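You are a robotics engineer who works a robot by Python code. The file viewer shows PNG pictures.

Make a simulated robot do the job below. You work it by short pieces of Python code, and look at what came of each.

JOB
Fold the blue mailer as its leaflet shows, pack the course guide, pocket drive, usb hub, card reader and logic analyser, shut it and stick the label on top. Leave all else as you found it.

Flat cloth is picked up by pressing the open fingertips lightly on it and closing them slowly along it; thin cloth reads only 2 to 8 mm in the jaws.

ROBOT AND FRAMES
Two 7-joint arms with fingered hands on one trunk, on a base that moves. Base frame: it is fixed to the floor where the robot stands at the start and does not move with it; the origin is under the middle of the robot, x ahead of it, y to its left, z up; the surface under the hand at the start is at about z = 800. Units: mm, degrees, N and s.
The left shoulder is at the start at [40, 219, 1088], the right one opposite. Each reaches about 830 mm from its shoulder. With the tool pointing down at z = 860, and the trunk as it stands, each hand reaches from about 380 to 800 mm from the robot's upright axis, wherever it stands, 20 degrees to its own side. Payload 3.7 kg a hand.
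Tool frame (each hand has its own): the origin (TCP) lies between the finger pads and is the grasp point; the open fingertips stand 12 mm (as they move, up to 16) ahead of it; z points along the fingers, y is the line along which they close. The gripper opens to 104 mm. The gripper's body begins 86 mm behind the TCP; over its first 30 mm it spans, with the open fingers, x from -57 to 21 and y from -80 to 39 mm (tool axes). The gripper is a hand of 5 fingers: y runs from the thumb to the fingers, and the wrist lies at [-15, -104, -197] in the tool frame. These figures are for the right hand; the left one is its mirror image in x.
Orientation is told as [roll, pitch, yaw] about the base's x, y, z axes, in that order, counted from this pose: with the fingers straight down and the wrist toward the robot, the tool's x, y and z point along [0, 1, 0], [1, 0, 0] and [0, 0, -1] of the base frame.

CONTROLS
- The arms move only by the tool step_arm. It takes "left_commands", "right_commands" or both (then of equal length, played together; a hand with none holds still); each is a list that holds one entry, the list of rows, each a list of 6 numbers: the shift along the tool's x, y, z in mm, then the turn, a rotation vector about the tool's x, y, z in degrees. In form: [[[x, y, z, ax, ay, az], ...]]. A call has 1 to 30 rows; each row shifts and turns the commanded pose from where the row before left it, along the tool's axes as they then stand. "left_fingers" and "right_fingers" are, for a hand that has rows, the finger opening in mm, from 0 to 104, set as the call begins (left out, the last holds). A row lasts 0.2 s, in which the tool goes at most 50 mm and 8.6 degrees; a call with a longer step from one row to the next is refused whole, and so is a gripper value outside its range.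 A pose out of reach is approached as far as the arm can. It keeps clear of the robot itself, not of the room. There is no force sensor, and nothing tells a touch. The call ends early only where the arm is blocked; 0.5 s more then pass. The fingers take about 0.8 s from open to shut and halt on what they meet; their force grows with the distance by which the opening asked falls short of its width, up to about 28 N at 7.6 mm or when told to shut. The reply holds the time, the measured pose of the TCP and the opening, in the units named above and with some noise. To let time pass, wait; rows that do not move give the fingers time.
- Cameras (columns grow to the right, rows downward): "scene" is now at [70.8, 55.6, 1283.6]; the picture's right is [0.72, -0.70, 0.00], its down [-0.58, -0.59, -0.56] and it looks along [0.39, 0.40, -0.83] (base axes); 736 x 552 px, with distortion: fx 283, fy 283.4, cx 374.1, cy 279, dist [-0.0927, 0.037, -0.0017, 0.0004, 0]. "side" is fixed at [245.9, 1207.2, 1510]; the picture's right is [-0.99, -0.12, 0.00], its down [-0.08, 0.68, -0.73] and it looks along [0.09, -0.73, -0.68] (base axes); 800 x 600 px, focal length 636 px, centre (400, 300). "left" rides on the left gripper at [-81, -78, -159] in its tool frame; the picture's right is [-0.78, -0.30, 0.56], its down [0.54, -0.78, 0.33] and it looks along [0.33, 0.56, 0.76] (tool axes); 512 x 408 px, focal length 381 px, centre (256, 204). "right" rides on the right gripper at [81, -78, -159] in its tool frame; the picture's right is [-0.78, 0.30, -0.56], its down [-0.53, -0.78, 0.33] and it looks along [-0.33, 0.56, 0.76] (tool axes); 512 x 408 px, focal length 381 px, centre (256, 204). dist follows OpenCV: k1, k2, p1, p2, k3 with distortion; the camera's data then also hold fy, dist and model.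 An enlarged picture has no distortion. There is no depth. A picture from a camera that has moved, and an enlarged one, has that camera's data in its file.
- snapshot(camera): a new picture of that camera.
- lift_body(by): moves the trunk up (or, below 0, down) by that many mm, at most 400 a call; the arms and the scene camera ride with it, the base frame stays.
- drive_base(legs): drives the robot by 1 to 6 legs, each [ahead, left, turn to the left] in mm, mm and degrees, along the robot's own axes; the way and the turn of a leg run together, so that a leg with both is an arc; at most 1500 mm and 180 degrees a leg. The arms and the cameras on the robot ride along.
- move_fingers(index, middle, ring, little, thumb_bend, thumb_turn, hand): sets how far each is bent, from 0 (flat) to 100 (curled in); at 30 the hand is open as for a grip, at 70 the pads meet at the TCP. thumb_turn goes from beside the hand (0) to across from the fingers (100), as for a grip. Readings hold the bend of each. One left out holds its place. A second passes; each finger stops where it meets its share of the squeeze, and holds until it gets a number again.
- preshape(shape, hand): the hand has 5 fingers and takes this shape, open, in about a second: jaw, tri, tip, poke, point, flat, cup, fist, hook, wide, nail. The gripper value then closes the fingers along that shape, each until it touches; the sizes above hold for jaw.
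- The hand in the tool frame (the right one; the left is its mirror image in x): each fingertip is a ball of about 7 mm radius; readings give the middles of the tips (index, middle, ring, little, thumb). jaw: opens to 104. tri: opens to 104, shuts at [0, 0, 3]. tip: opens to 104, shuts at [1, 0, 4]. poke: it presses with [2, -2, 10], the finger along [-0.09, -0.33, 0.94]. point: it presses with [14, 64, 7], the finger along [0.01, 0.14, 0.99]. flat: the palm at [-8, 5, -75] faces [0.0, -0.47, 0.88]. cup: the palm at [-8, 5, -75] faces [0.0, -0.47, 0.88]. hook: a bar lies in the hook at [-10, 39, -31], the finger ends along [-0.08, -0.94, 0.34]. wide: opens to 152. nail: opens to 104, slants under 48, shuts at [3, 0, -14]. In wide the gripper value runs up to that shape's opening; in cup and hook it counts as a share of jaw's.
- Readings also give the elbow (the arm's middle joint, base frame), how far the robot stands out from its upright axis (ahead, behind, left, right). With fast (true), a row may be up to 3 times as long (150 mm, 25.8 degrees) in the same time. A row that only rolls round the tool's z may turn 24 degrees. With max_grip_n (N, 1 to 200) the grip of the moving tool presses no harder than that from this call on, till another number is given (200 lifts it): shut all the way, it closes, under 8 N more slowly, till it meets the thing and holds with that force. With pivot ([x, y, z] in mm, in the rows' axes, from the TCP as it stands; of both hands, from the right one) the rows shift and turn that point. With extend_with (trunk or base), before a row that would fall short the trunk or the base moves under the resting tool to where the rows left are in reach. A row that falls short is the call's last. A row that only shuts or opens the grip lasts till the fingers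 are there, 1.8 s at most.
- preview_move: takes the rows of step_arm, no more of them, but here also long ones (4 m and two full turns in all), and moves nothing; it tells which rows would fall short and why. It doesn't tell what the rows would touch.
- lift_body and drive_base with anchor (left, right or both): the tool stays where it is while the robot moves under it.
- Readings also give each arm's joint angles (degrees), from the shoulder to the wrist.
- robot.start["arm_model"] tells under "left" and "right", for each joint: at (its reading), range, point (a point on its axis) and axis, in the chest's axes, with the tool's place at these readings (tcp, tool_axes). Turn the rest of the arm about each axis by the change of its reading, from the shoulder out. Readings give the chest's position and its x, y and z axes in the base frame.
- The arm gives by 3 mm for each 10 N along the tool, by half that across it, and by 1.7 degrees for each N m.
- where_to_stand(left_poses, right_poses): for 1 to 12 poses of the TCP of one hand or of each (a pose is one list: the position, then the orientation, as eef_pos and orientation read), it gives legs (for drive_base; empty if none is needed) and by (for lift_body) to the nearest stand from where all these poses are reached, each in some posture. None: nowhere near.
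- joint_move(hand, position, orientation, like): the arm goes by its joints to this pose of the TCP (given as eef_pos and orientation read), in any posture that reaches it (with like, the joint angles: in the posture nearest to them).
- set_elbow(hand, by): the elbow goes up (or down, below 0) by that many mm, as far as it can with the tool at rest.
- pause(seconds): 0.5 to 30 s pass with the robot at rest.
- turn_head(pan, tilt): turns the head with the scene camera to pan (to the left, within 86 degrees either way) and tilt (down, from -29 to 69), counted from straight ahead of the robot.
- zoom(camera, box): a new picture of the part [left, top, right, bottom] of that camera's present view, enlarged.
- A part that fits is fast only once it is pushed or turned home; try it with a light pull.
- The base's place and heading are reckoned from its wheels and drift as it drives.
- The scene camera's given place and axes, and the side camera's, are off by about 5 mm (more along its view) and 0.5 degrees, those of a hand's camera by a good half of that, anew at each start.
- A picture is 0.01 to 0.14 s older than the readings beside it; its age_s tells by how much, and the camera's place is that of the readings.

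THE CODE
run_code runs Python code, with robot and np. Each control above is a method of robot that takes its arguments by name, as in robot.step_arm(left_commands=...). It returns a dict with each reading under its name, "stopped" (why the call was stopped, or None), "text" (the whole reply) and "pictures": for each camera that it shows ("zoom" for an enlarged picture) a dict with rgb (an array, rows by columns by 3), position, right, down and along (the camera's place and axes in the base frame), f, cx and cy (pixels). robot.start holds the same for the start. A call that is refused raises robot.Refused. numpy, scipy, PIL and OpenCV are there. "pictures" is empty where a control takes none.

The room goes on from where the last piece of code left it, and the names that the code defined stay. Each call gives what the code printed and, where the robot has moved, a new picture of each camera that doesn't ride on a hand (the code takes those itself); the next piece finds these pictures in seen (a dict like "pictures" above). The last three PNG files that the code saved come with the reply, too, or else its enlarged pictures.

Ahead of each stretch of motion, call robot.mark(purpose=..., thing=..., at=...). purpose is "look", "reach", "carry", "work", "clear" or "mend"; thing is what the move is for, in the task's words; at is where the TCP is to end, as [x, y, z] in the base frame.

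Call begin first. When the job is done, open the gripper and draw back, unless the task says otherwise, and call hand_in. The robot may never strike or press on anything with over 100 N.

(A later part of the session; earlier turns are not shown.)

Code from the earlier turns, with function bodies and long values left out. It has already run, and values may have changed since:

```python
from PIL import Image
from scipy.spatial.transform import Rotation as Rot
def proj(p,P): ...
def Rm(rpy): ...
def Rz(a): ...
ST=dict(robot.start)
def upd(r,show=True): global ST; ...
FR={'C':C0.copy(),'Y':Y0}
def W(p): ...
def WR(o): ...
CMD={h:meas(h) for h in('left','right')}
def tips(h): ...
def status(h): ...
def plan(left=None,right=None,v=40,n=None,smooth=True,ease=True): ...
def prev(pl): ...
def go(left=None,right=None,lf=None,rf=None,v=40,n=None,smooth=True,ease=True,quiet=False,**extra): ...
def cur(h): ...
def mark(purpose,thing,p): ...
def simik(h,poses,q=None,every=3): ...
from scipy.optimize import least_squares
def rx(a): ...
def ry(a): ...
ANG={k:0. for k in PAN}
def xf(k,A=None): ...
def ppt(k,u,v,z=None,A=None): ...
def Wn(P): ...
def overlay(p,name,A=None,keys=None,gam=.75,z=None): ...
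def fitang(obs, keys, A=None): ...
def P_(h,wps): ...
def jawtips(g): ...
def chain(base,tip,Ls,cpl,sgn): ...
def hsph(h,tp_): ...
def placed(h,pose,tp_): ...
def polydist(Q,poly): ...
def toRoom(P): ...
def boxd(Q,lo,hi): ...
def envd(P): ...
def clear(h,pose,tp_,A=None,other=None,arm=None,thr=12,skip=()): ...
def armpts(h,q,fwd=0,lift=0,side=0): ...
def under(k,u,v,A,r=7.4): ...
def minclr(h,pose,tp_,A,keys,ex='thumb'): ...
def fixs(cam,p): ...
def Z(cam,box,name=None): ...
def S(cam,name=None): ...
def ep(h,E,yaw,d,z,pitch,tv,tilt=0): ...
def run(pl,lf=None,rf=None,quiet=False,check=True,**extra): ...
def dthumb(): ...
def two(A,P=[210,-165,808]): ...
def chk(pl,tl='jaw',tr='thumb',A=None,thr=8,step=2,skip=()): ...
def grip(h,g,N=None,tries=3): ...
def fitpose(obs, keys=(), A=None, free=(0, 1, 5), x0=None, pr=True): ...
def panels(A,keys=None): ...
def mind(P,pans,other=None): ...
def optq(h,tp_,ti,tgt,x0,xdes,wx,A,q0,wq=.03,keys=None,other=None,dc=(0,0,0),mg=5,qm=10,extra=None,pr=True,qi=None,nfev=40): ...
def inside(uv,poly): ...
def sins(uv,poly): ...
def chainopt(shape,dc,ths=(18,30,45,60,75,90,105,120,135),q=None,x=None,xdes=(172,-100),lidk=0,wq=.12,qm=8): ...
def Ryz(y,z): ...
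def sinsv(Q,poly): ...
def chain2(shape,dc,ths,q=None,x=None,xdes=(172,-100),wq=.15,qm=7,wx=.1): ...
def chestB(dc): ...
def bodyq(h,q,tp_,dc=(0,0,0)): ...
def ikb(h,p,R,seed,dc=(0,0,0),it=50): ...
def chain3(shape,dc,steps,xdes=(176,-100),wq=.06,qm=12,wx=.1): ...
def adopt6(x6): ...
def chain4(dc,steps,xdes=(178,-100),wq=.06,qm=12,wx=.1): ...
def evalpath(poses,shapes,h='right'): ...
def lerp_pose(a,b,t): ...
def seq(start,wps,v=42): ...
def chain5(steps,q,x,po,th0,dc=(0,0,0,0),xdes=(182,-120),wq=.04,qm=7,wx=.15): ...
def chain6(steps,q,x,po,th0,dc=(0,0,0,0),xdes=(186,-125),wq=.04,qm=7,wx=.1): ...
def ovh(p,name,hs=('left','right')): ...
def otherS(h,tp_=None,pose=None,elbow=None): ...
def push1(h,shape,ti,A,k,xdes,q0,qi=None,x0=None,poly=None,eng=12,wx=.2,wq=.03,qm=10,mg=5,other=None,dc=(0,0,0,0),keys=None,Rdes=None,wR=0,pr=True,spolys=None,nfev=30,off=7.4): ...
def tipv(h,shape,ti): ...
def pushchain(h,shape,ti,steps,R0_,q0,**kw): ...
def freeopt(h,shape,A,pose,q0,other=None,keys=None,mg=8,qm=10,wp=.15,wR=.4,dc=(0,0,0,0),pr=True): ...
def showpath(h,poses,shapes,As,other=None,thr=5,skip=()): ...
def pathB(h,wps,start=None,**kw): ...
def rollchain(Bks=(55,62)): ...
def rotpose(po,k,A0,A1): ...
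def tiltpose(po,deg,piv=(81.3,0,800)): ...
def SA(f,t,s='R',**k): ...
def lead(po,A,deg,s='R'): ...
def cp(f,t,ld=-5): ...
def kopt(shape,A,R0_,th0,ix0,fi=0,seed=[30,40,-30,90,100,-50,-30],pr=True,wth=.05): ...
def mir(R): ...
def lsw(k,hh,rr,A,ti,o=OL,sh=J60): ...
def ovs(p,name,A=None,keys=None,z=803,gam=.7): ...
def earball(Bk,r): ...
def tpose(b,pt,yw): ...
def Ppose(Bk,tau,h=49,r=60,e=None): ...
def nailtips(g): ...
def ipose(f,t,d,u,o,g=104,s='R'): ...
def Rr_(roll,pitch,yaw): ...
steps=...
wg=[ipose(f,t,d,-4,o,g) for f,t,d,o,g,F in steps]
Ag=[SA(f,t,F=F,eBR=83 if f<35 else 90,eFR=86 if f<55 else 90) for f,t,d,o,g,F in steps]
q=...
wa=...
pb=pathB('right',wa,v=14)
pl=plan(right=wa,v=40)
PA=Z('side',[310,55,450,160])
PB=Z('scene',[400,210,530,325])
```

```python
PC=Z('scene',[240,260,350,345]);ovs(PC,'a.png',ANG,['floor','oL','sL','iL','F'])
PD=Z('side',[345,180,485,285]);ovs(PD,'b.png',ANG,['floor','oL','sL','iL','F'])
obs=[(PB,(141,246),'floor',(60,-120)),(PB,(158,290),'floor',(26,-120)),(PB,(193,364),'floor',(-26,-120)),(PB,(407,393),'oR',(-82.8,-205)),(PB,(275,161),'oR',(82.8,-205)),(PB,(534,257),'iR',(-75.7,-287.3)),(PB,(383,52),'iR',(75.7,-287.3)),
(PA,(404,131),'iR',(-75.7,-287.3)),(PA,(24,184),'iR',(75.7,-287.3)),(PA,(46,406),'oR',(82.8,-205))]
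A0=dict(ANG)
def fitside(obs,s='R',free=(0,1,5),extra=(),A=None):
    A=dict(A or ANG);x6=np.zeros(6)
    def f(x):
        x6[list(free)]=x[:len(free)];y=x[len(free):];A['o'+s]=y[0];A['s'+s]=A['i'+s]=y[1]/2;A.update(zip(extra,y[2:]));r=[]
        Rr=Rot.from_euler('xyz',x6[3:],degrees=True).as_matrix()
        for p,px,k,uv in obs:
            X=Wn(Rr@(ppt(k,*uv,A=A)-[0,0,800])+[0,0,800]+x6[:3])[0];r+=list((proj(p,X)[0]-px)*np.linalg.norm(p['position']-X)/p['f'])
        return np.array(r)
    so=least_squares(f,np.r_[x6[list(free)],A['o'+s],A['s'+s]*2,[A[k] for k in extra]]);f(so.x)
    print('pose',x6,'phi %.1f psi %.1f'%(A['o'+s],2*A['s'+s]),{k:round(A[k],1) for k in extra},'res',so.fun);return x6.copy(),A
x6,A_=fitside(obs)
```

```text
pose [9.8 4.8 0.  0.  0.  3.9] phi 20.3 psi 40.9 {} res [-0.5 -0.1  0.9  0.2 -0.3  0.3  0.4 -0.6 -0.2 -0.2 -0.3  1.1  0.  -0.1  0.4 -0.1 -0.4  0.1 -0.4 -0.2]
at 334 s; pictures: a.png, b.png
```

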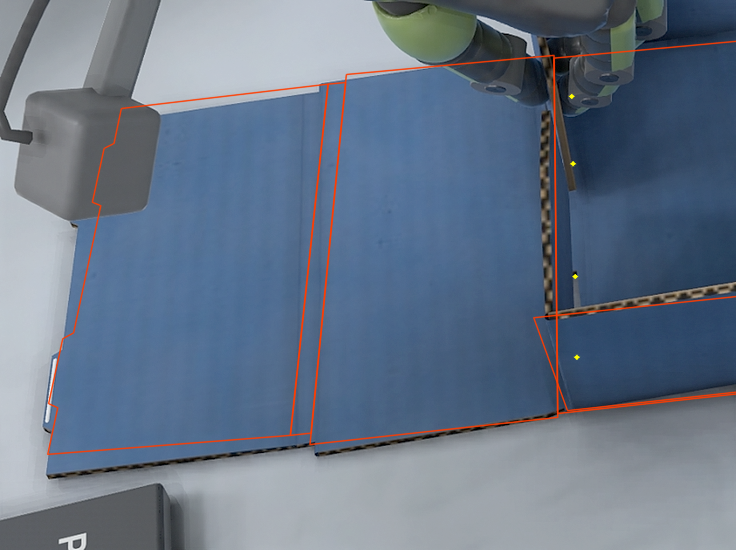

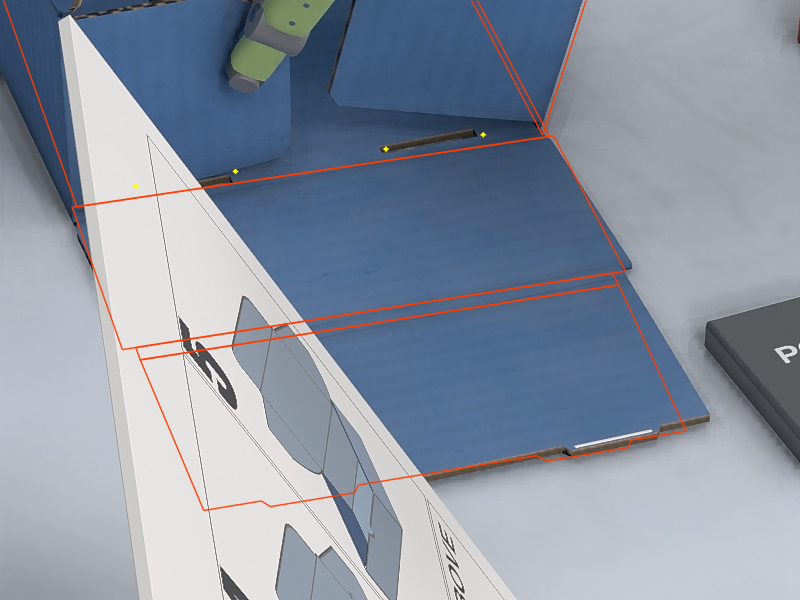

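```python
adopt6(x6);ANG.update({k:A_[k] for k in('oR','sR','iR')})
o2=[(PA,(286,376),'eBR',(142,-200.5,801.5)),(PB,(212,229),'eBR',(142,-200.5,801.5)),(PB,(148,103),'eBR',(156.5,-123.5,801.5)),(PB,(203,300),'eBR',(87,-200.5,801.5)),
(PA,(353,327),'eFR',(-142,-200.5,801.5)),(PA,(428,303),'eFR',(-155,-175,801.5)),(PB,(233,243),'eFR',(-142,-200.5,801.5)),(PB,(283,378),'eFR',(-158,-123.5,801.5))]
r=fitang(o2,['Bk','eBR','F','eFR']);ANG.update(r)
status('left');status('right')
def thumbon(f,t,d,ui,zt,g,roll=0,ut=-90.3):
    T=nailtips(g);ti=tipv('right',T,0);tt=tipv('right',T,4);b=under('iR',ui,-(211.5+d),SA(f,t))
    def e(x): R=Rr_(roll,x[0],x[1]);th_=b+R@(tt-ti);return [th_[0]-ut,th_[2]-zt]
    s_=least_squares(e,[-15,15]);R=Rr_(roll,*s_.x);return (b-R@ti,R),s_.x,b,b+R@(tt-ti)
q=np.array([55,48,-66,134,13,-78,75.])
for f,t,d,zt in [(80,77,58,870),(86,88,56,860),(89,103,54,852),(90,118,52,848),(90,131,50,848)]:
    w,x,b,th_=thumbon(f,t,d,-4,zt,85)
    q,e,mg,PP=ikb('right',w[0],w[1],q,it=80)
    print(f,t,np.round(w[0]),'pitch,yaw',x,'ix',b,'th',th_,np.round(q),round(e),round(mg),clear('right',w,nailtips(85),SA(f,t,F=90,Bk=90,eBR=90,eFR=90),arm=(PP[3],PP[5]),thr=7))
```

```text
FR {'C': array([419.1,  99.8,   0. ]), 'Y': np.float64(25.237592610024738)}
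{'Bk': 88.5, 'eBR': 83.0, 'F': 76.0, 'eFR': 85.5} res mm [-2.7 -1.3  1.2 -1.6  0.8  2.9 -2.4  3.8  0.   0.5 -0.5  0.1  0.2  0.6  0.4  0.8]
left: tcp[ 21.8 117.1 852.2] rpy[ 21.2  -0.2 -95.4] d(meas-cmd)[0.9 2.4 1. ] dang[-0.2 -0.2 -0.1] gap 0.0 q[ 102.   42. -116.  100.  103.  -29.  -42.] elbow[-161.  471. 1136.]
   index [ 17.2 110.3 846.6] mid [ 31.2 111.1 853.1] thumb [ 22.5 122.2 850.2] | tool [-5.7, 7.2, 3.8] [-0.5, -5.2, 1.9]
right: tcp[ -91.7 -255.5  874.2] rpy[25.  -9.7  4.8] d(meas-cmd)[-3.   3.9 -2.9] dang[ 0.2 -0.1 -0.1] gap 98.4 q[ 24.  63. -18. 105.  86. -55.   9.] elbow[-499. -394.  965.]
   index [ -35.5 -248.8  880.7] mid [ -99.6 -283.9  911.8] thumb [-150.4 -260.1  863.7] | tool [0.5, 56.9, 3.7] [0.1, -59.8, 0.5]
80 77 [-48. -94. 895.] pitch,yaw [-27.5   9.4] ix [ -4.  -87.1 915.4] th [ -90.3 -101.1  870. ] [ 54.  50. -64. 128.  19. -61.  59.] 0 16 {'F:thumbtip': 0, 'iR:indextip': 1, 'F:thumb': 4, 'iR:index': 7}
86 88 [-48. -87. 882.] pitch,yaw [-23.7  17.2] ix [ -4.  -73.  899.5] th [-90.3 -99.4 860. ] [ 54.  51. -63. 124.  30. -54.  48.] 0 20 {'F:thumbtip': 0, 'iR:indextip': 1, 'F:thumb': 4}
89 103 [-48. -87. 869.] pitch,yaw [-17.6  23.5] ix [ -4.  -68.2 881.6] th [ -90.3 -105.3  852. ] [ 57.  50. -63. 119.  44. -53.  35.] 0 25 {'F:thumbtip': 0, 'iR:indextip': 1, 'F:thumb': 3}
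90 118 [-47. -93. 860.] pitch,yaw [-11.1  27. ] ix [ -4.  -70.8 866.8] th [ -90.3 -114.4  848. ] [ 60.  49. -64. 114.  54. -56.  26.] 0 30 {'F:thumbtip': 0, 'iR:indextip': 1, 'F:thumb': 2, 'sR:ring': 3, 'iR:ring': 3, 'eFR:thumbtip': 4, 'eFR:thumb': 6, 'oR:thumb': 6, 'oR:thumbtip': 6}
90 131 [ -47. -100.  855.] pitch,yaw [-5.1 28.6] ix [ -4.  -77.  856.6] th [ -90.3 -123.7  848. ] [ 64.  47. -66. 110.  61. -60.  21.] 0 34 {'sR:ring': -1, 'iR:ring': -1, 'F:thumbtip': 0, 'oR:thumbtip': 0, 'iR:indextip': 1, 'F:thumb': 2, 'eFR:thumbtip': 2, 'oR:thumb': 2, 'eFR:thumb': 3, 'oR:ring': 3, 'iR:middle': 3, 'sR:middle': 6, 'sR:thumb': 7, 'iR:index': 7}
at 334 s; pictures: none, as the robot has not moved
```

```python
steps=[(20.3,30,66,Rr_(25,-5,12)),(22,46,66,Rr_(25,-5,12)),(28,62,64,Rr_(24,-5,11)),(39,74,62,Rr_(21,-5,9)),(55,78,60,Rr_(16,-6,7))]
wg=[ipose(f,t,d,-4,o) for f,t,d,o in steps];print([np.round(w[0]) for w in wg],np.round(cur('right')[0]))
pL=cur('left');AL=dict(ANG)
pUp=rotpose(pL,'eBL',ANG,dict(ANG,Bk=ANG['Bk']-6.5));print(pUp[0]-pL[0])
mark('work','right side wall of the mailer (fold it up)',wg[-1][0])
pl=plan(right=wg,v=18);n=len(pl['right']);k=4
Lw=[lerp_pose(pL,pUp,min(1,(i+1)/k)) for i in range(n)];pl.update(P_('left',Lw));print(n)
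run(pl)
A2=SA(55,78,Bk=83,eBR=87)
PA=Z('side',[310,55,450,160]);ovs(PA,'a.png',A2,['floor','oR','sR','iR','eBR','eFR','Bk','F'],z=801.5)
PB=Z('scene',[380,210,510,325]);ovs(PB,'b.png',A2,['floor','oR','sR','iR','eBR','eFR','Bk','F'],z=801.5)
PC=S('right');ovs(PC,'c.png',A2,['floor','oR','sR','iR','eBR','eFR','Bk','F'],z=801.5)
```

```text
[array([ -61., -264.,  870.]), array([ -61., -247.,  885.]), array([ -61., -217.,  901.]), array([ -62., -180.,  912.]), array([ -62., -142.,  916.])] [ -89. -259.  877.]
[6.  0.  6.5]
12
right: tcp[ -63.4 -137.6  917.1] rpy[16.2 -7.9  4.9] d(meas-cmd)[-1.4  4.7  0.8] dang[ 0.2 -0.2 -0.2] gap 99.9 q[ 46.  48. -34. 117.  59. -74.  37.] elbow[-402. -366.  949.]
   index [  -3.2 -132.3  925. ] mid [ -71.  -159.8  958.7] thumb [-122.3 -142.4  908.4] | tool [0.1, 60.9, 0.5] [0.1, -59.8, 0.5]
left: tcp[ 25.3 114.5 857.8] rpy[ 14.5  -1.  -95.2] d(meas-cmd)[-1.6 -0.1  0.1] dang[-0.4  0.1  0.1] gap 0.0 q[  99.   41. -111.   93.  114.  -37.  -49.] elbow[-156.  465. 1124.]
   index [ 18.9 108.1 852.2] mid [ 35.6 107.9 857.2] thumb [ 24.3 118.6 854.6] | tool [-7.1, 6.9, 4.1] [-2.1, -4.0, 2.7]
at 337 s; pictures: scene, side, a.png, b.png, c.png
```

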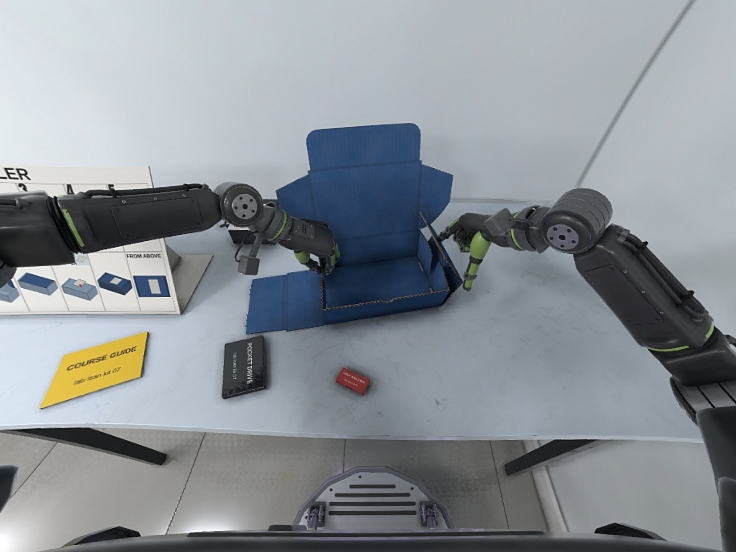

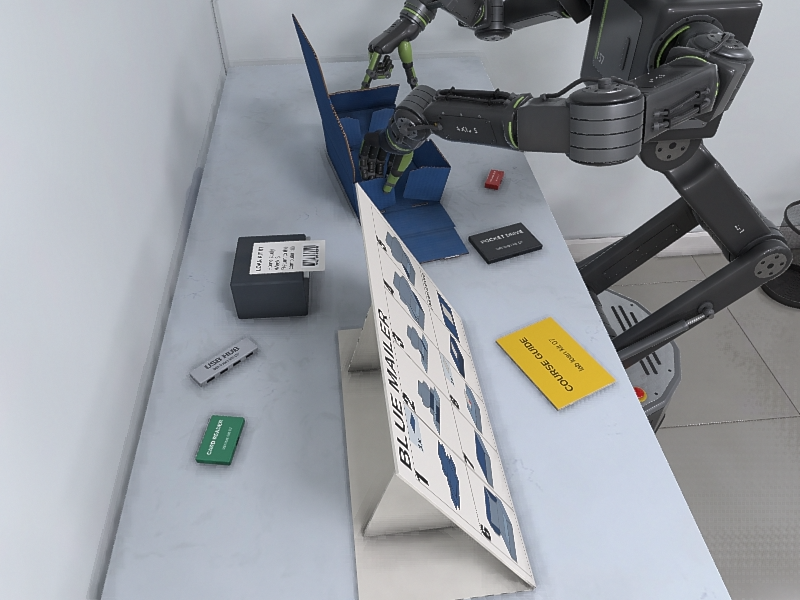

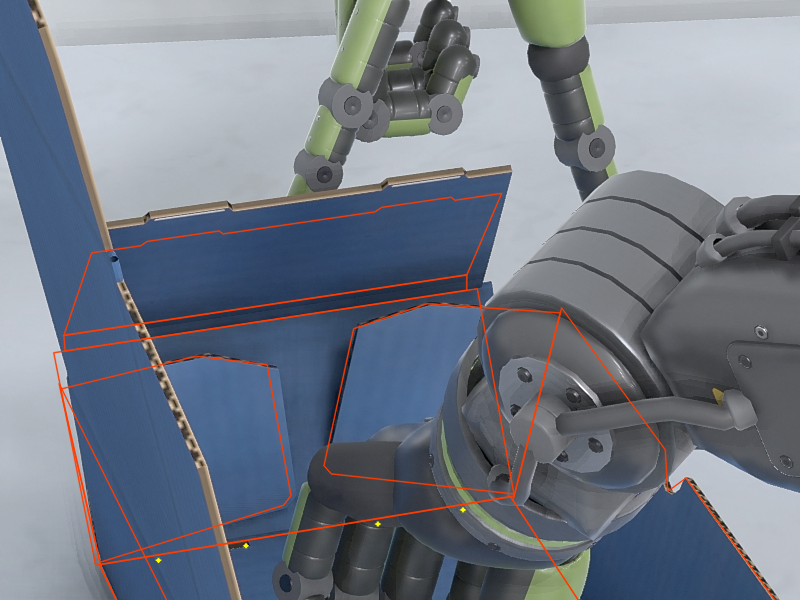

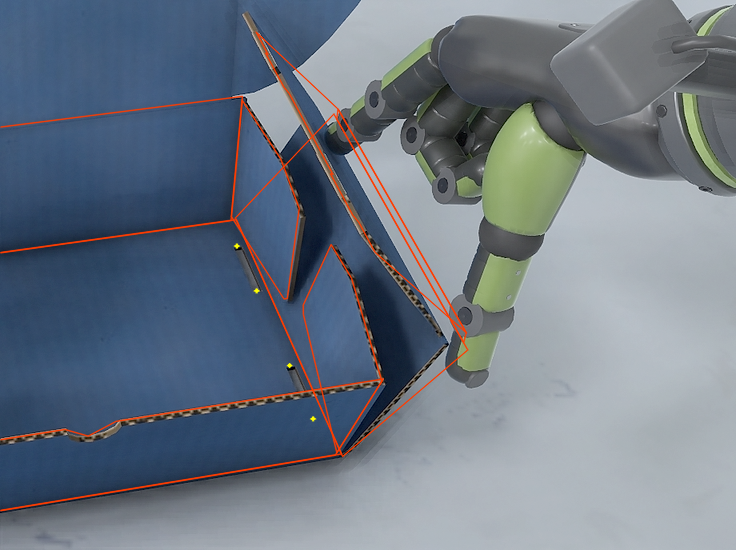

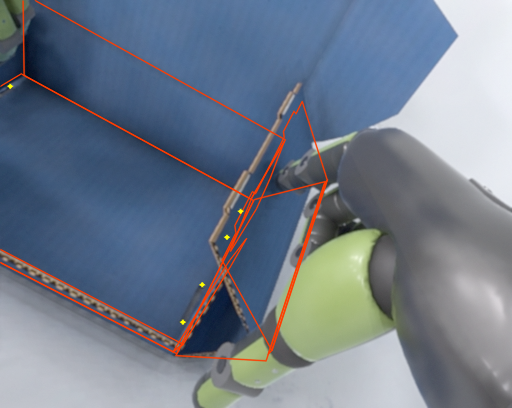

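```python
obs=[(PB,(447,343),'oR',(-82.8,-205,801.5)),(PB,(362,233),'iR',(-75.7,-287.3,801.5)),(PB,(247,14),'iR',(75.7,-287.3,801.5)),(PB,(342,456),'oR',(-82.8,-126.5,801.5)),(PB,(240,247),'floor',(60,-120)),(PB,(257,291),'floor',(26,-120)),(PB,(292,366),'floor',(-26,-120)),
(PA,(511,168),'iR',(-75.7,-287.3,801.5)),(PA,(491,285),'oR',(-82.8,-205,801.5)),(PA,(249,544),'floor',(26,-120)),(PC,(299,84),'iR',(75.7,-287.3,801.5)),(PC,(213,242),'iR',(-75.7,-287.3,801.5))]
x6,A_=fitside(obs,A=A2)
adopt6(x6);ANG.update({k:A_[k] for k in('oR','sR','iR')},Bk=83,eBR=88)
t=tips('right');R_,t_=xf('iR');print('index in panel frame',(t[0]-t_)@R_);status('right')
```

```text
pose [-0.6 -0.7  0.   0.   0.  -0.2] phi 65.8 psi 62.0 {} res [-0.8  0.7  0.4  0.6 -0.7 -0.2  0.8  0.9 -0.7 -0.2  0.7  0.4 -0.5  0.3 -0.2  0.7 -0.4 -0.4 -0.5 -0.   1.   0.1  0.1 -0.3]
FR {'C': array([418.9,  98.9,   0. ]), 'Y': np.float64(25.009492272134125)}
index in panel frame [  -2.1 -263.6  794.5]
right: tcp[ -62.2 -137.2  917.1] rpy[16.2 -7.9  5.1] d(meas-cmd)[-1.4  4.7  0.8] dang[ 0.2 -0.2 -0.2] gap 99.9 q[ 46.  48. -34. 117.  59. -74.  37.] elbow[-400. -367.  949.]
   index [  -2.1 -131.6  925. ] mid [ -69.8 -159.4  958.7] thumb [-121.1 -142.2  908.4] | tool [0.1, 60.9, 0.5] [0.1, -59.8, 0.5]
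at 337 s; pictures: none, as the robot has not moved
```

```python
CMD['right']=(CMD['right'][0]+Rz(FR['Y'])@np.array([-1.5,4.5,0]),CMD['right'][1])
def nailtips(g): a=g/2+7.3;return [[0,a+.5,1+ (104-g)*.06],[-9,-3,-46],[-26,-7,-54],[-37,-8,-61],[0.2,-a-.4,.8+(104-g)*.06]]
wg=[ipose(72,67,51,-3,Rr_(11,-12,3)),ipose(78,74,50,-3,Rr_(6,-24,0))]
for w,A in zip(wg,[SA(72,67),SA(78,74)]): print(np.round(w[0]),w[0]+w[1]@tipv('right',nailtips(104),4),clear('right',w,nailtips(104),A,thr=9))
pL=cur('left');pDn=rotpose(pL,'eBL',ANG,dict(ANG,Bk=91.5));pDn=(pDn[0]+[0,0,-1.5],pDn[1]);print(pDn[0])
mark('work','right side wall of the mailer (fold it up)',wg[-1][0])
go(right=wg,left=[pDn],v=20)
ANG.update(SA(78,74,Bk=90.5,eBR=89));A2=dict(ANG)
PA=Z('side',[310,55,450,160]);ovs(PA,'a.png',A2,['floor','oR','sR','iR','eBR','eFR','Bk','F'],z=801.5)
PB=Z('scene',[380,210,510,325]);ovs(PB,'b.png',A2,['floor','oR','sR','iR','eBR','eFR','Bk','F'],z=801.5)
PC=S('right');ovs(PC,'c.png',A2,['floor','oR','sR','iR','eBR','eFR','Bk','F'],z=801.5)
```

```text
[ -62. -117.  911.] [-119.8 -117.5  897.3] {'iR:indextip': 1, 'iR:index': 6}
[-58. -98. 892.] [-112.3  -94.8  867.4] {'iR:indextip': 1, 'F:thumbtip': 5, 'F:thumb': 6, 'iR:index': 6}
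[ 19.4 115.4 847.6]
left: tcp[ 20.3 116.  850. ] rpy[ 23.1  -0.2 -94.9] d(meas-cmd)[0.9 0.5 2.4] dang[-0.4 -0.1  0.2] gap 0.0 q[ 104.   42. -119.  102.   98.  -26.  -37.] elbow[-160.  471. 1140.]
   index [ 15.6 109.6 843.6] mid [ 31.6 110.3 852.2] thumb [ 20.9 120.7 847.6] | tool [-6.3, 6.7, 4.3] [-0.8, -4.8, 2.3]
right: tcp[-59.1 -98.9 892.9] rpy[  6.9 -24.   -3.3] d(meas-cmd)[-1.1 -1.2  0.7] dang[ 0.3 -0.2 -0.5] gap 99.9 q[ 38.  41. -43. 130.  17. -75.  54.] elbow[-401. -334.  904.]
   index [  -3.4 -102.   917.2] mid [ -81.8 -111.9  932.9] thumb [-113.4  -95.6  868.1] | tool [0.1, 60.9, 0.5] [0.1, -59.8, 0.5]
at 339 s; pictures: scene, side, a.png, b.png, c.png
```

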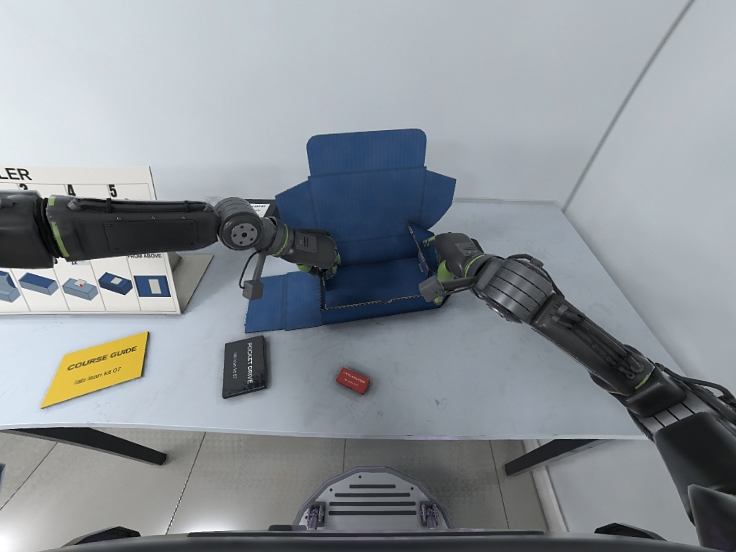

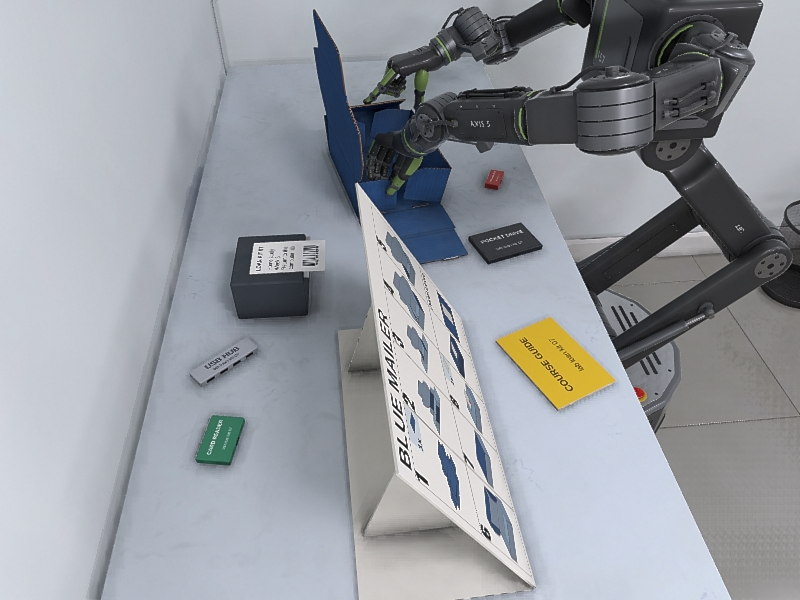

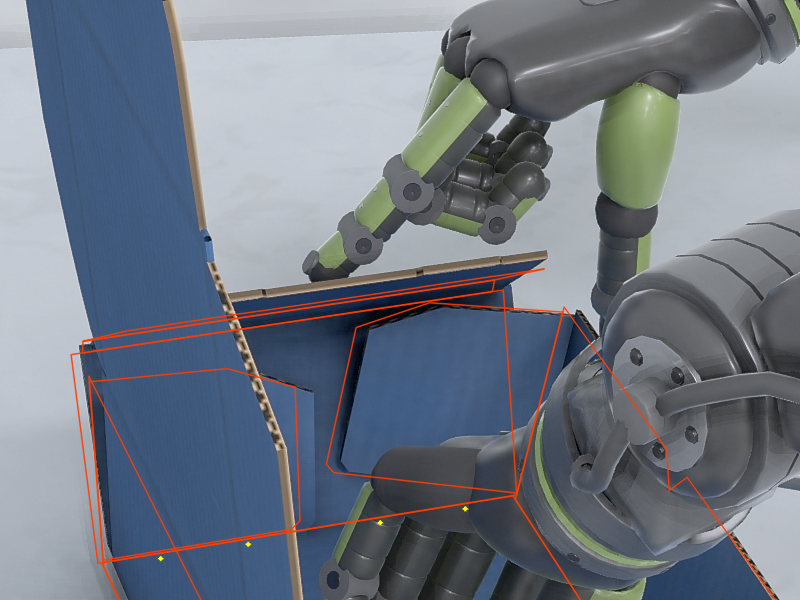

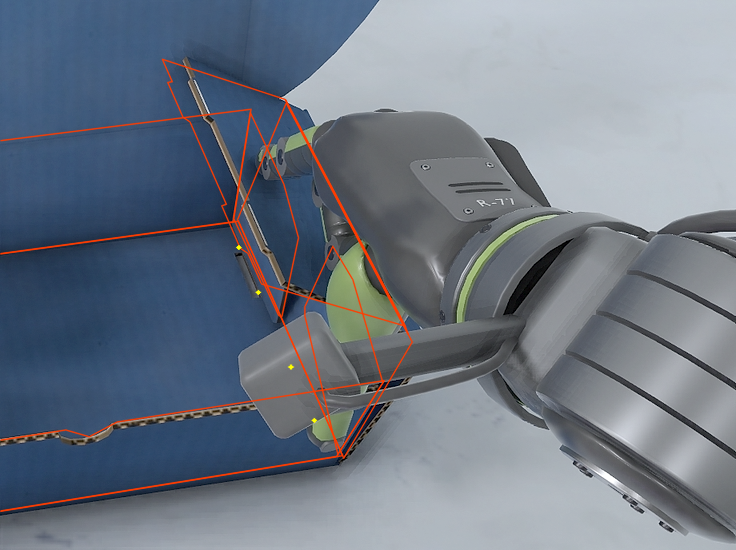

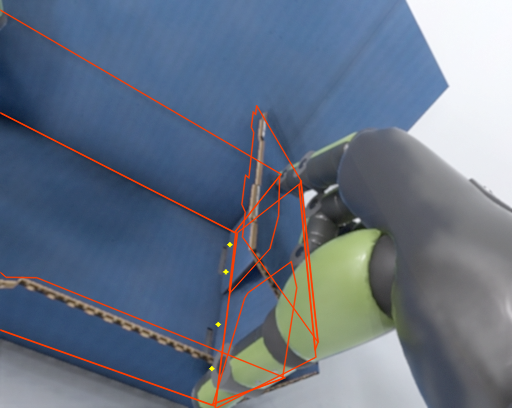

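```python
obs=[(PB,(186,59),'iR',(75.7,-287.3,801.5)),(PB,(286,286),'iR',(-75.7,-287.3,801.5)),(PB,(344,461),'oR',(-82.8,-126.5,801.5)),(PB,(239,252),'floor',(60,-120)),(PB,(256,297),'floor',(26,-120)),(PB,(307,108),'oR',(82.8,-205,801.5)),
(PA,(547,255),'iR',(-75.7,-287.3,801.5)),(PA,(513,287),'oR',(-82.8,-205,801.5)),(PA,(81,342),'oR',(82.8,-205,801.5)),(PC,(263,116),'iR',(75.7,-287.3,801.5)),(PC,(254,250),'iR',(-75.7,-287.3,801.5)),
(PA,(313,392),'eBR',(142,-200.5,801.5)),(PA,(210,262),'wL',(310,114.5,801.5)),(PA,(576,311),'eFR',(-158,-123.5,801.5))]
PD=Z('scene',[240,260,350,345]);ovs(PD,'a.png',ANG,['floor','oL','sL','iL','F'])
PE=Z('side',[300,120,420,230]);ovs(PE,'b.png',ANG,['floor','Bk','lid','wL','eBL'],z=801.5)
x6,A_=fitside(obs[:11],A=A2)
```

```text
pose [-2.5  1.   0.   0.   0.  -0.8] phi 71.4 psi 79.1 {} res [-0.8  1.3 -1.2  0.8 -1.   2.2  0.7  0.2  1.7  0.4 -1.3  0.9 -0.1  1.3 -1.5 -0.3 -1.1  2.1  3.  -1.1  1.3  0.5]
at 339 s; pictures: a.png, b.png
```

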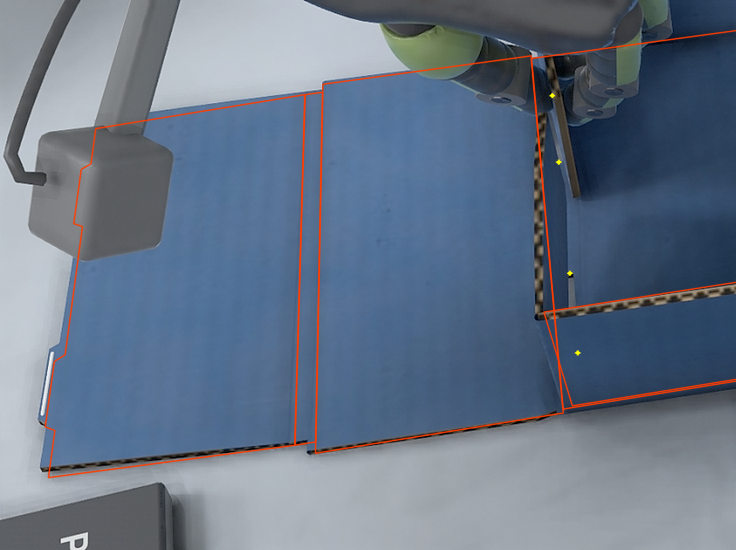

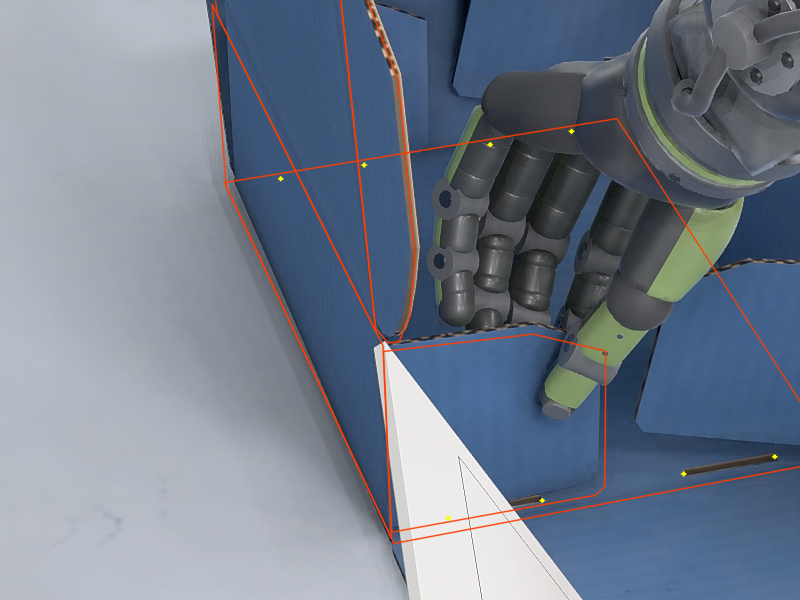

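```python
adopt6(x6);ANG.update({k:A_[k] for k in('oR','sR','iR')})
t=tips('right');R_,t_=xf('iR');ip=(t[0]-t_)@R_;print('index in panel frame',ip,t[4])
ui=-2.5;ws=[]
for f,t,d,zt in [(77,80,56.5,869),(85,86,55,862)]:
    w,x,b,th_=thumbon(f,t,d,ui,zt,87);ws.append(w)
    print(f,t,np.round(w[0]),'pitch,yaw',x,'ix',b,'th',th_,clear('right',w,nailtips(87),SA(f,t,F=90,Bk=90,eBR=90,eFR=90),thr=7))
mark('work','front wall and right inner wall of the mailer',ws[-1][0])
go(right=ws,rf=87,v=15)
ANG.update(SA(85,86,F=89,eFR=89));A2=dict(ANG)
PA=Z('side',[310,55,450,160]);ovs(PA,'a.png',A2,['floor','oR','sR','iR','eBR','eFR','Bk','F'],z=801.5)
PB=Z('scene',[300,210,470,340]);ovs(PB,'b.png',A2,['floor','oR','sR','iR','eBR','eFR','Bk','F'],z=801.5)
PC=S('left');ovs(PC,'c.png',A2,['floor','oR','sR','iR','eBR','eFR','Bk','F'],z=801.5)
```

```text
FR {'C': array([416.1,  98.8,   0. ]), 'Y': np.float64(24.220944458896152)}
index in panel frame [   0.6 -269.   793.5] [-109.6  -98.2  868.1]
77 80 [ -47. -107.  893.] pitch,yaw [-26.2  17.6] ix [ -2.5 -92.7 914. ] th [ -90.3 -120.4  869. ] {'F:thumbtip': 0, 'iR:indextip': 1, 'eFR:thumbtip': 2, 'F:thumb': 4, 'eFR:thumb': 6}
85 86 [-47. -94. 884.] pitch,yaw [-23.2  21.5] ix [ -2.5 -76.4 902.2] th [ -90.3 -110.8  862. ] {'F:thumbtip': 0, 'iR:indextip': 1, 'F:thumb': 4, 'eFR:thumbtip': 7}
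right: tcp[-45.5 -95.3 884.7] rpy[ -0.1 -23.6  21.3] d(meas-cmd)[ 1.6 -1.4  0.8] dang[ 0.1 -0.4 -0.3] gap 85.2 q[ 43.  49. -48. 123.  37. -55.  33.] elbow[-400. -369.  941.]
   index [  1.4 -75.7 903.7] mid [ -63.  -111.4  926.1] thumb [ -92.8 -113.5  860.1] | tool [1.3, 54.2, 2.9] [0.2, -56.3, 2.3]
at 342 s; pictures: scene, side, a.png, b.png, c.png
```

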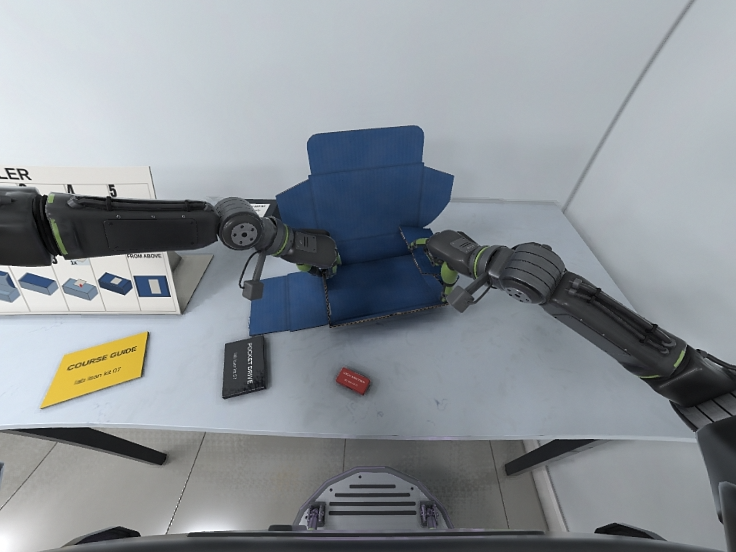

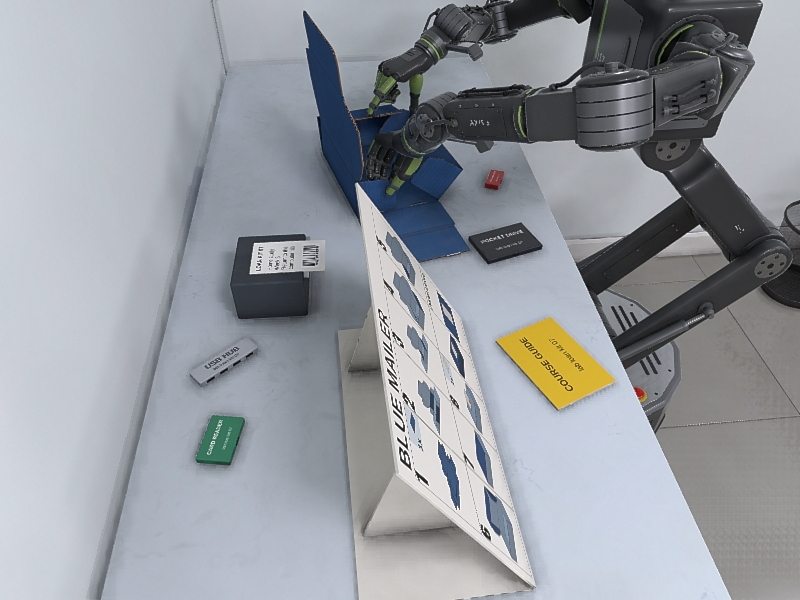

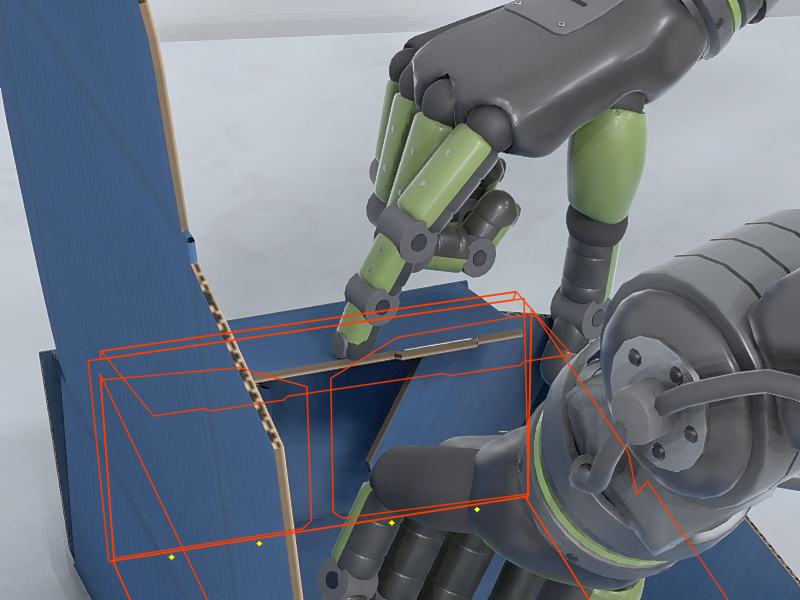

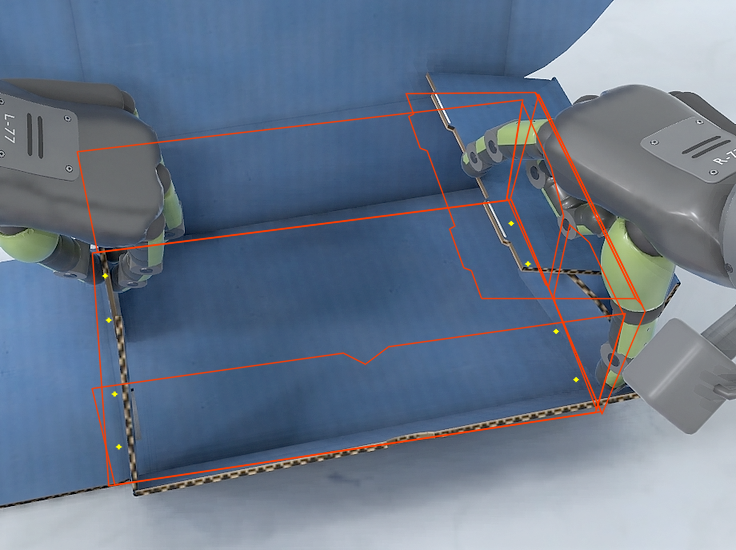

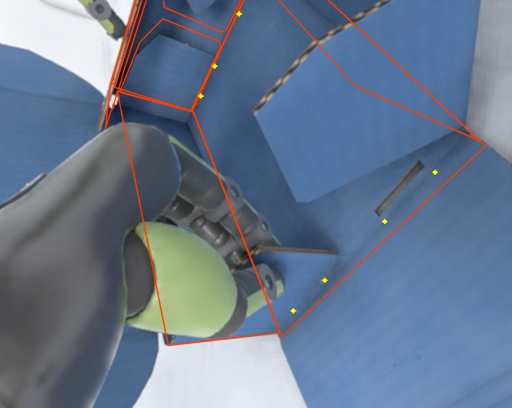

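```python
PA=Z('side',[370,85,450,145]);Image.fromarray(np.asarray(PA['rgb'])).save('a.png')
PB=Z('scene',[405,255,475,320]);Image.fromarray((255*(np.asarray(PB['rgb'])/255.)**.7).astype(np.uint8)).save('b.png')
PC=S('right');Image.fromarray((255*(np.asarray(PC['rgb'])/255.)**.7).astype(np.uint8)).resize((1024,816)).save('c.png')
status('left');status('right')
```

```text
left: tcp[ 21.7 115.4 850.1] rpy[ 23.1  -0.2 -94.4] d(meas-cmd)[1.4 0.7 2.5] dang[-0.4 -0.1 -0.1] gap 0.0 q[ 105.   42. -120.  102.   99.  -25.  -38.] elbow[-166.  464. 1146.]
   index [ 17.4 110.6 844.8] mid [ 33.1 109.8 852.3] thumb [ 22.4 120.8 847.8] | tool [-5.7, 5.1, 3.3] [-0.6, -5.5, 2.2]
right: tcp[-45.5 -95.3 884.7] rpy[ -0.1 -23.6  21.3] d(meas-cmd)[ 1.6 -1.4  0.8] dang[ 0.1 -0.4 -0.3] gap 85.2 q[ 43.  49. -48. 123.  37. -55.  33.] elbow[-400. -369.  941.]
   index [  1.4 -75.7 903.7] mid [ -63.  -111.4  926.1] thumb [ -92.8 -113.5  860.1] | tool [1.3, 54.2, 2.9] [0.2, -56.3, 2.3]
at 342 s; pictures: a.png, b.png, c.png
```

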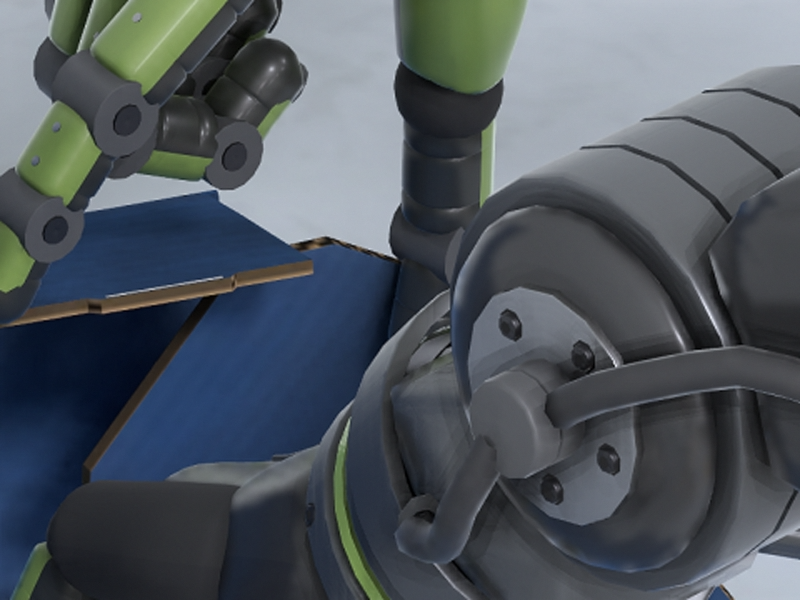

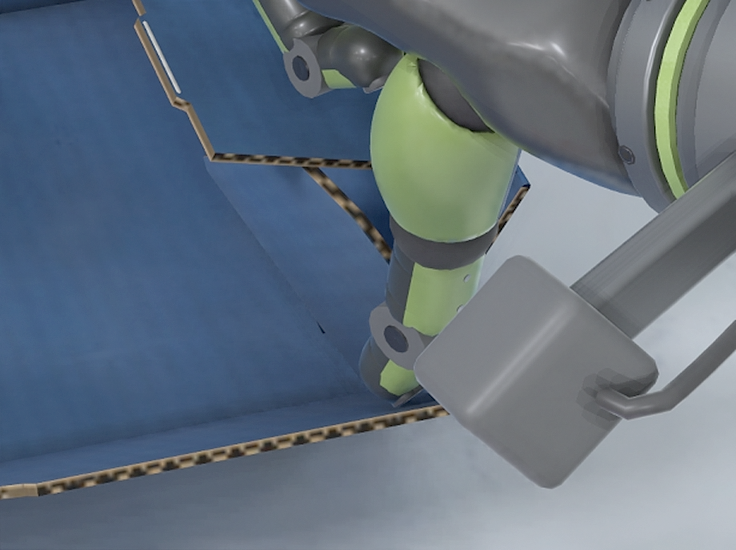

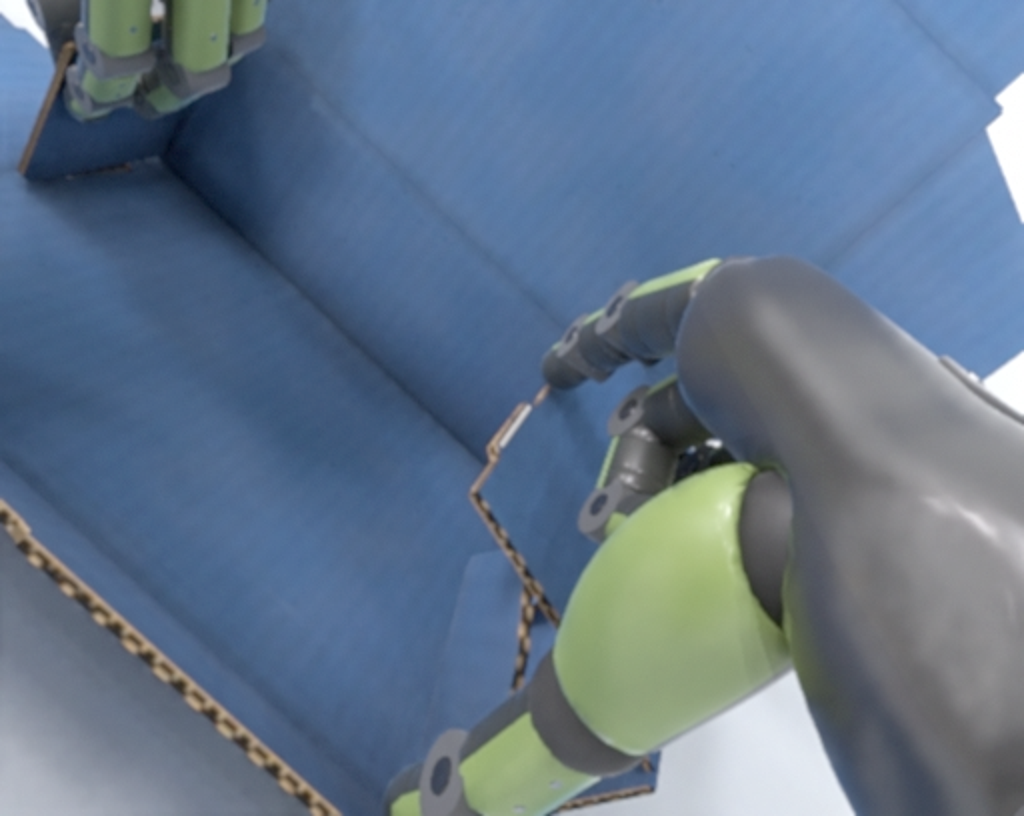

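```python
PA=Z('side',[310,55,490,190]);PB=Z('scene',[300,210,470,340]);PD=Z('scene',[240,260,350,345]);PE=Z('side',[345,150,485,270])
for p,n in [(PD,'a.png'),(PE,'b.png')]: ovs(p,n,ANG,['floor','oL','sL','iL'])
PS=Z('side',[310,55,450,160])
obs=[(PB,(428,75),'iR',(75.7,-287.3,801.5)),(PB,(525,268),'iR',(-75.7,-287.3,801.5)),(PB,(679,284),'oR',(-82.8,-205,801.5)),(PB,(556,79),'oR',(82.8,-205,801.5)),
(PS,(525,333),'iR',(-75.7,-287.3,801.5)),(PS,(466,282),'oR',(-82.8,-205,801.5)),(PS,(41,353),'oR',(82.8,-205,801.5)),(PC,(237,246),'iR',(-75.7,-287.3,801.5)),(PB,(136,493),'eFL',(-158,123.5,801.5))]
x6,A_=fitside(obs,A=dict(ANG,F=57),extra=('F',))
```

```text
pose [ 8.1 -7.6  0.   0.   0.   2.7] phi 76.8 psi 92.6 {'F': np.float64(50.5)} res [ 0.8  0.7 -0.9  2.1 -0.9  0.1 -0.7 -0.9 -1.6 -2.   0.7 -0.2 -0.5 -0.3  0.2  0.4 -0.1  0. ]
at 342 s; pictures: a.png, b.png
```

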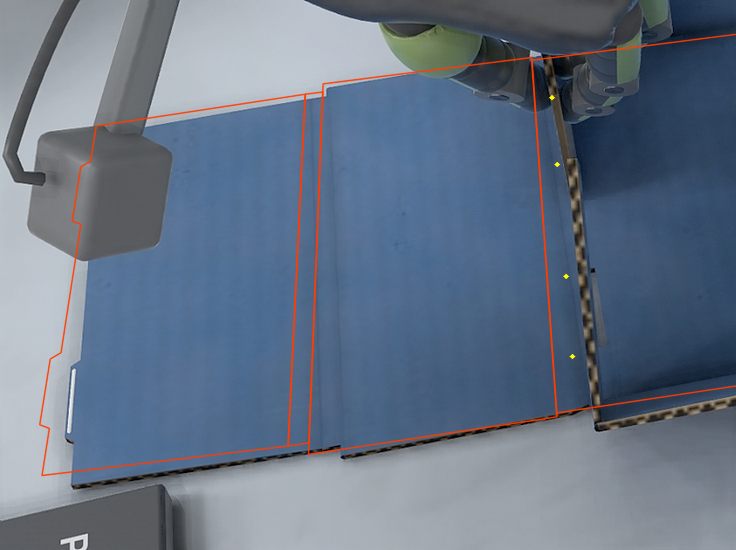

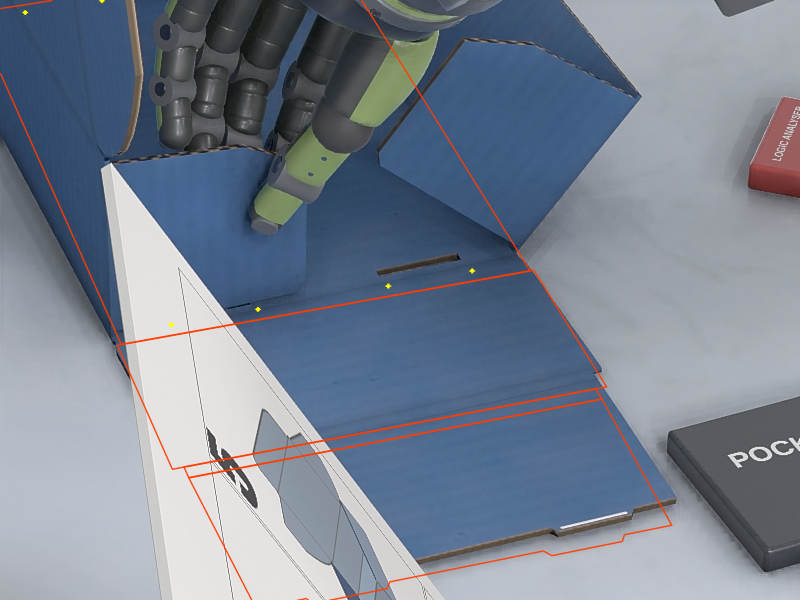

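```python
obs+= [(PD,(72,485),'iL',(-75.7,287.3)),(PD,(343,455),'oL',(-82.8,205)),(PE,(675,498),'iL',(-75.7,287.3)),(PE,(378,272),'floor',(-26,120)),(PE,(459,256),'floor',(-60,120)),(PE,(638,96),'eFL',(-158,123.5,801.5))]
x6,A_=fitside(obs,A=dict(ANG,F=52),extra=('F',))
adopt6(x6);ANG.update({k:A_[k] for k in('oR','sR','iR','F')})
PZ=Z('side',[370,85,450,145]);PY=Z('scene',[405,255,475,320])
r=fitang([(PZ,(87,470),'eFR',(-87,-200.5,801.5)),(PZ,(327,239),'eFR',(-155,-175,801.5)),(PY,(207,163),'eFR',(-86,-199,801.5))],['F','eFR'],A=dict(ANG,eFR=105));ANG.update(eFR=r['eFR'])
R_,t_=xf('iR')
for uv in [(-142,-200.5),(-155,-175)]: c=ppt('eFR',*uv,801.5);print(c,(c-t_)@R_)
t=tips('right');print('index in panel',(t[0]-t_)@R_,'thumb',t[4]);R_,t_=xf('F');print('thumb in F',(t[4]-t_)@R_);R_,t_=xf('eFR');print('thumb in ear',(t[4]-t_)@R_)
overlay(PZ,'a.png',ANG,['F','eFR','iR','oR'],z=801.5);overlay(PY,'b.png',ANG,['F','eFR','iR','oR'],z=801.5);status('left')
```

```text
pose [ 7.7 -7.1  0.   0.   0.   2.8] phi 76.4 psi 92.8 {'F': np.float64(50.9)} res [ 0.7  0.9 -0.7  2.2 -0.8  0.3 -1.  -0.7 -1.3 -2.2  0.7 -0.2 -0.3 -0.   0.3  0.6 -0.3  0.   1.4  0.7  0.6 -0.1  0.5  1.5 -0.5  0.8 -0.1  0.3 -0.4  0.8]
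FR {'C': array([426.1,  95.4,   0. ]), 'Y': np.float64(27.04807736664047)}
{'F': 51.0, 'eFR': 117.7} res mm [-1.   1.8  1.3 -0.7  1.5  0.7]
[-66.6 -87.7 891.6] [ -66.6 -265.8  803.4]
[-92.3 -99.5 887.5] [ -92.3 -253.4  805.2]
index in panel [  -9.6 -287.2  795.1] thumb [-105.5 -101.3  860.1]
thumb in F [-142.  -101.3  819.6]
thumb in ear [-142.  -149.8  812.7]
left: tcp[ 20.  121.6 850.1] rpy[ 23.1  -0.2 -97.2] d(meas-cmd)[1.4 0.6 2.5] dang[-0.4 -0.1 -0.1] gap 0.0 q[ 105.   42. -120.  102.   99.  -25.  -38.] elbow[-150.  479. 1146.]
   index [ 15.5 117.1 844.8] mid [ 31.1 115.5 852.3] thumb [ 21.1 127.1 847.8] | tool [-5.7, 5.1, 3.3] [-0.6, -5.5, 2.2]
at 342 s; pictures: a.png, b.png
```

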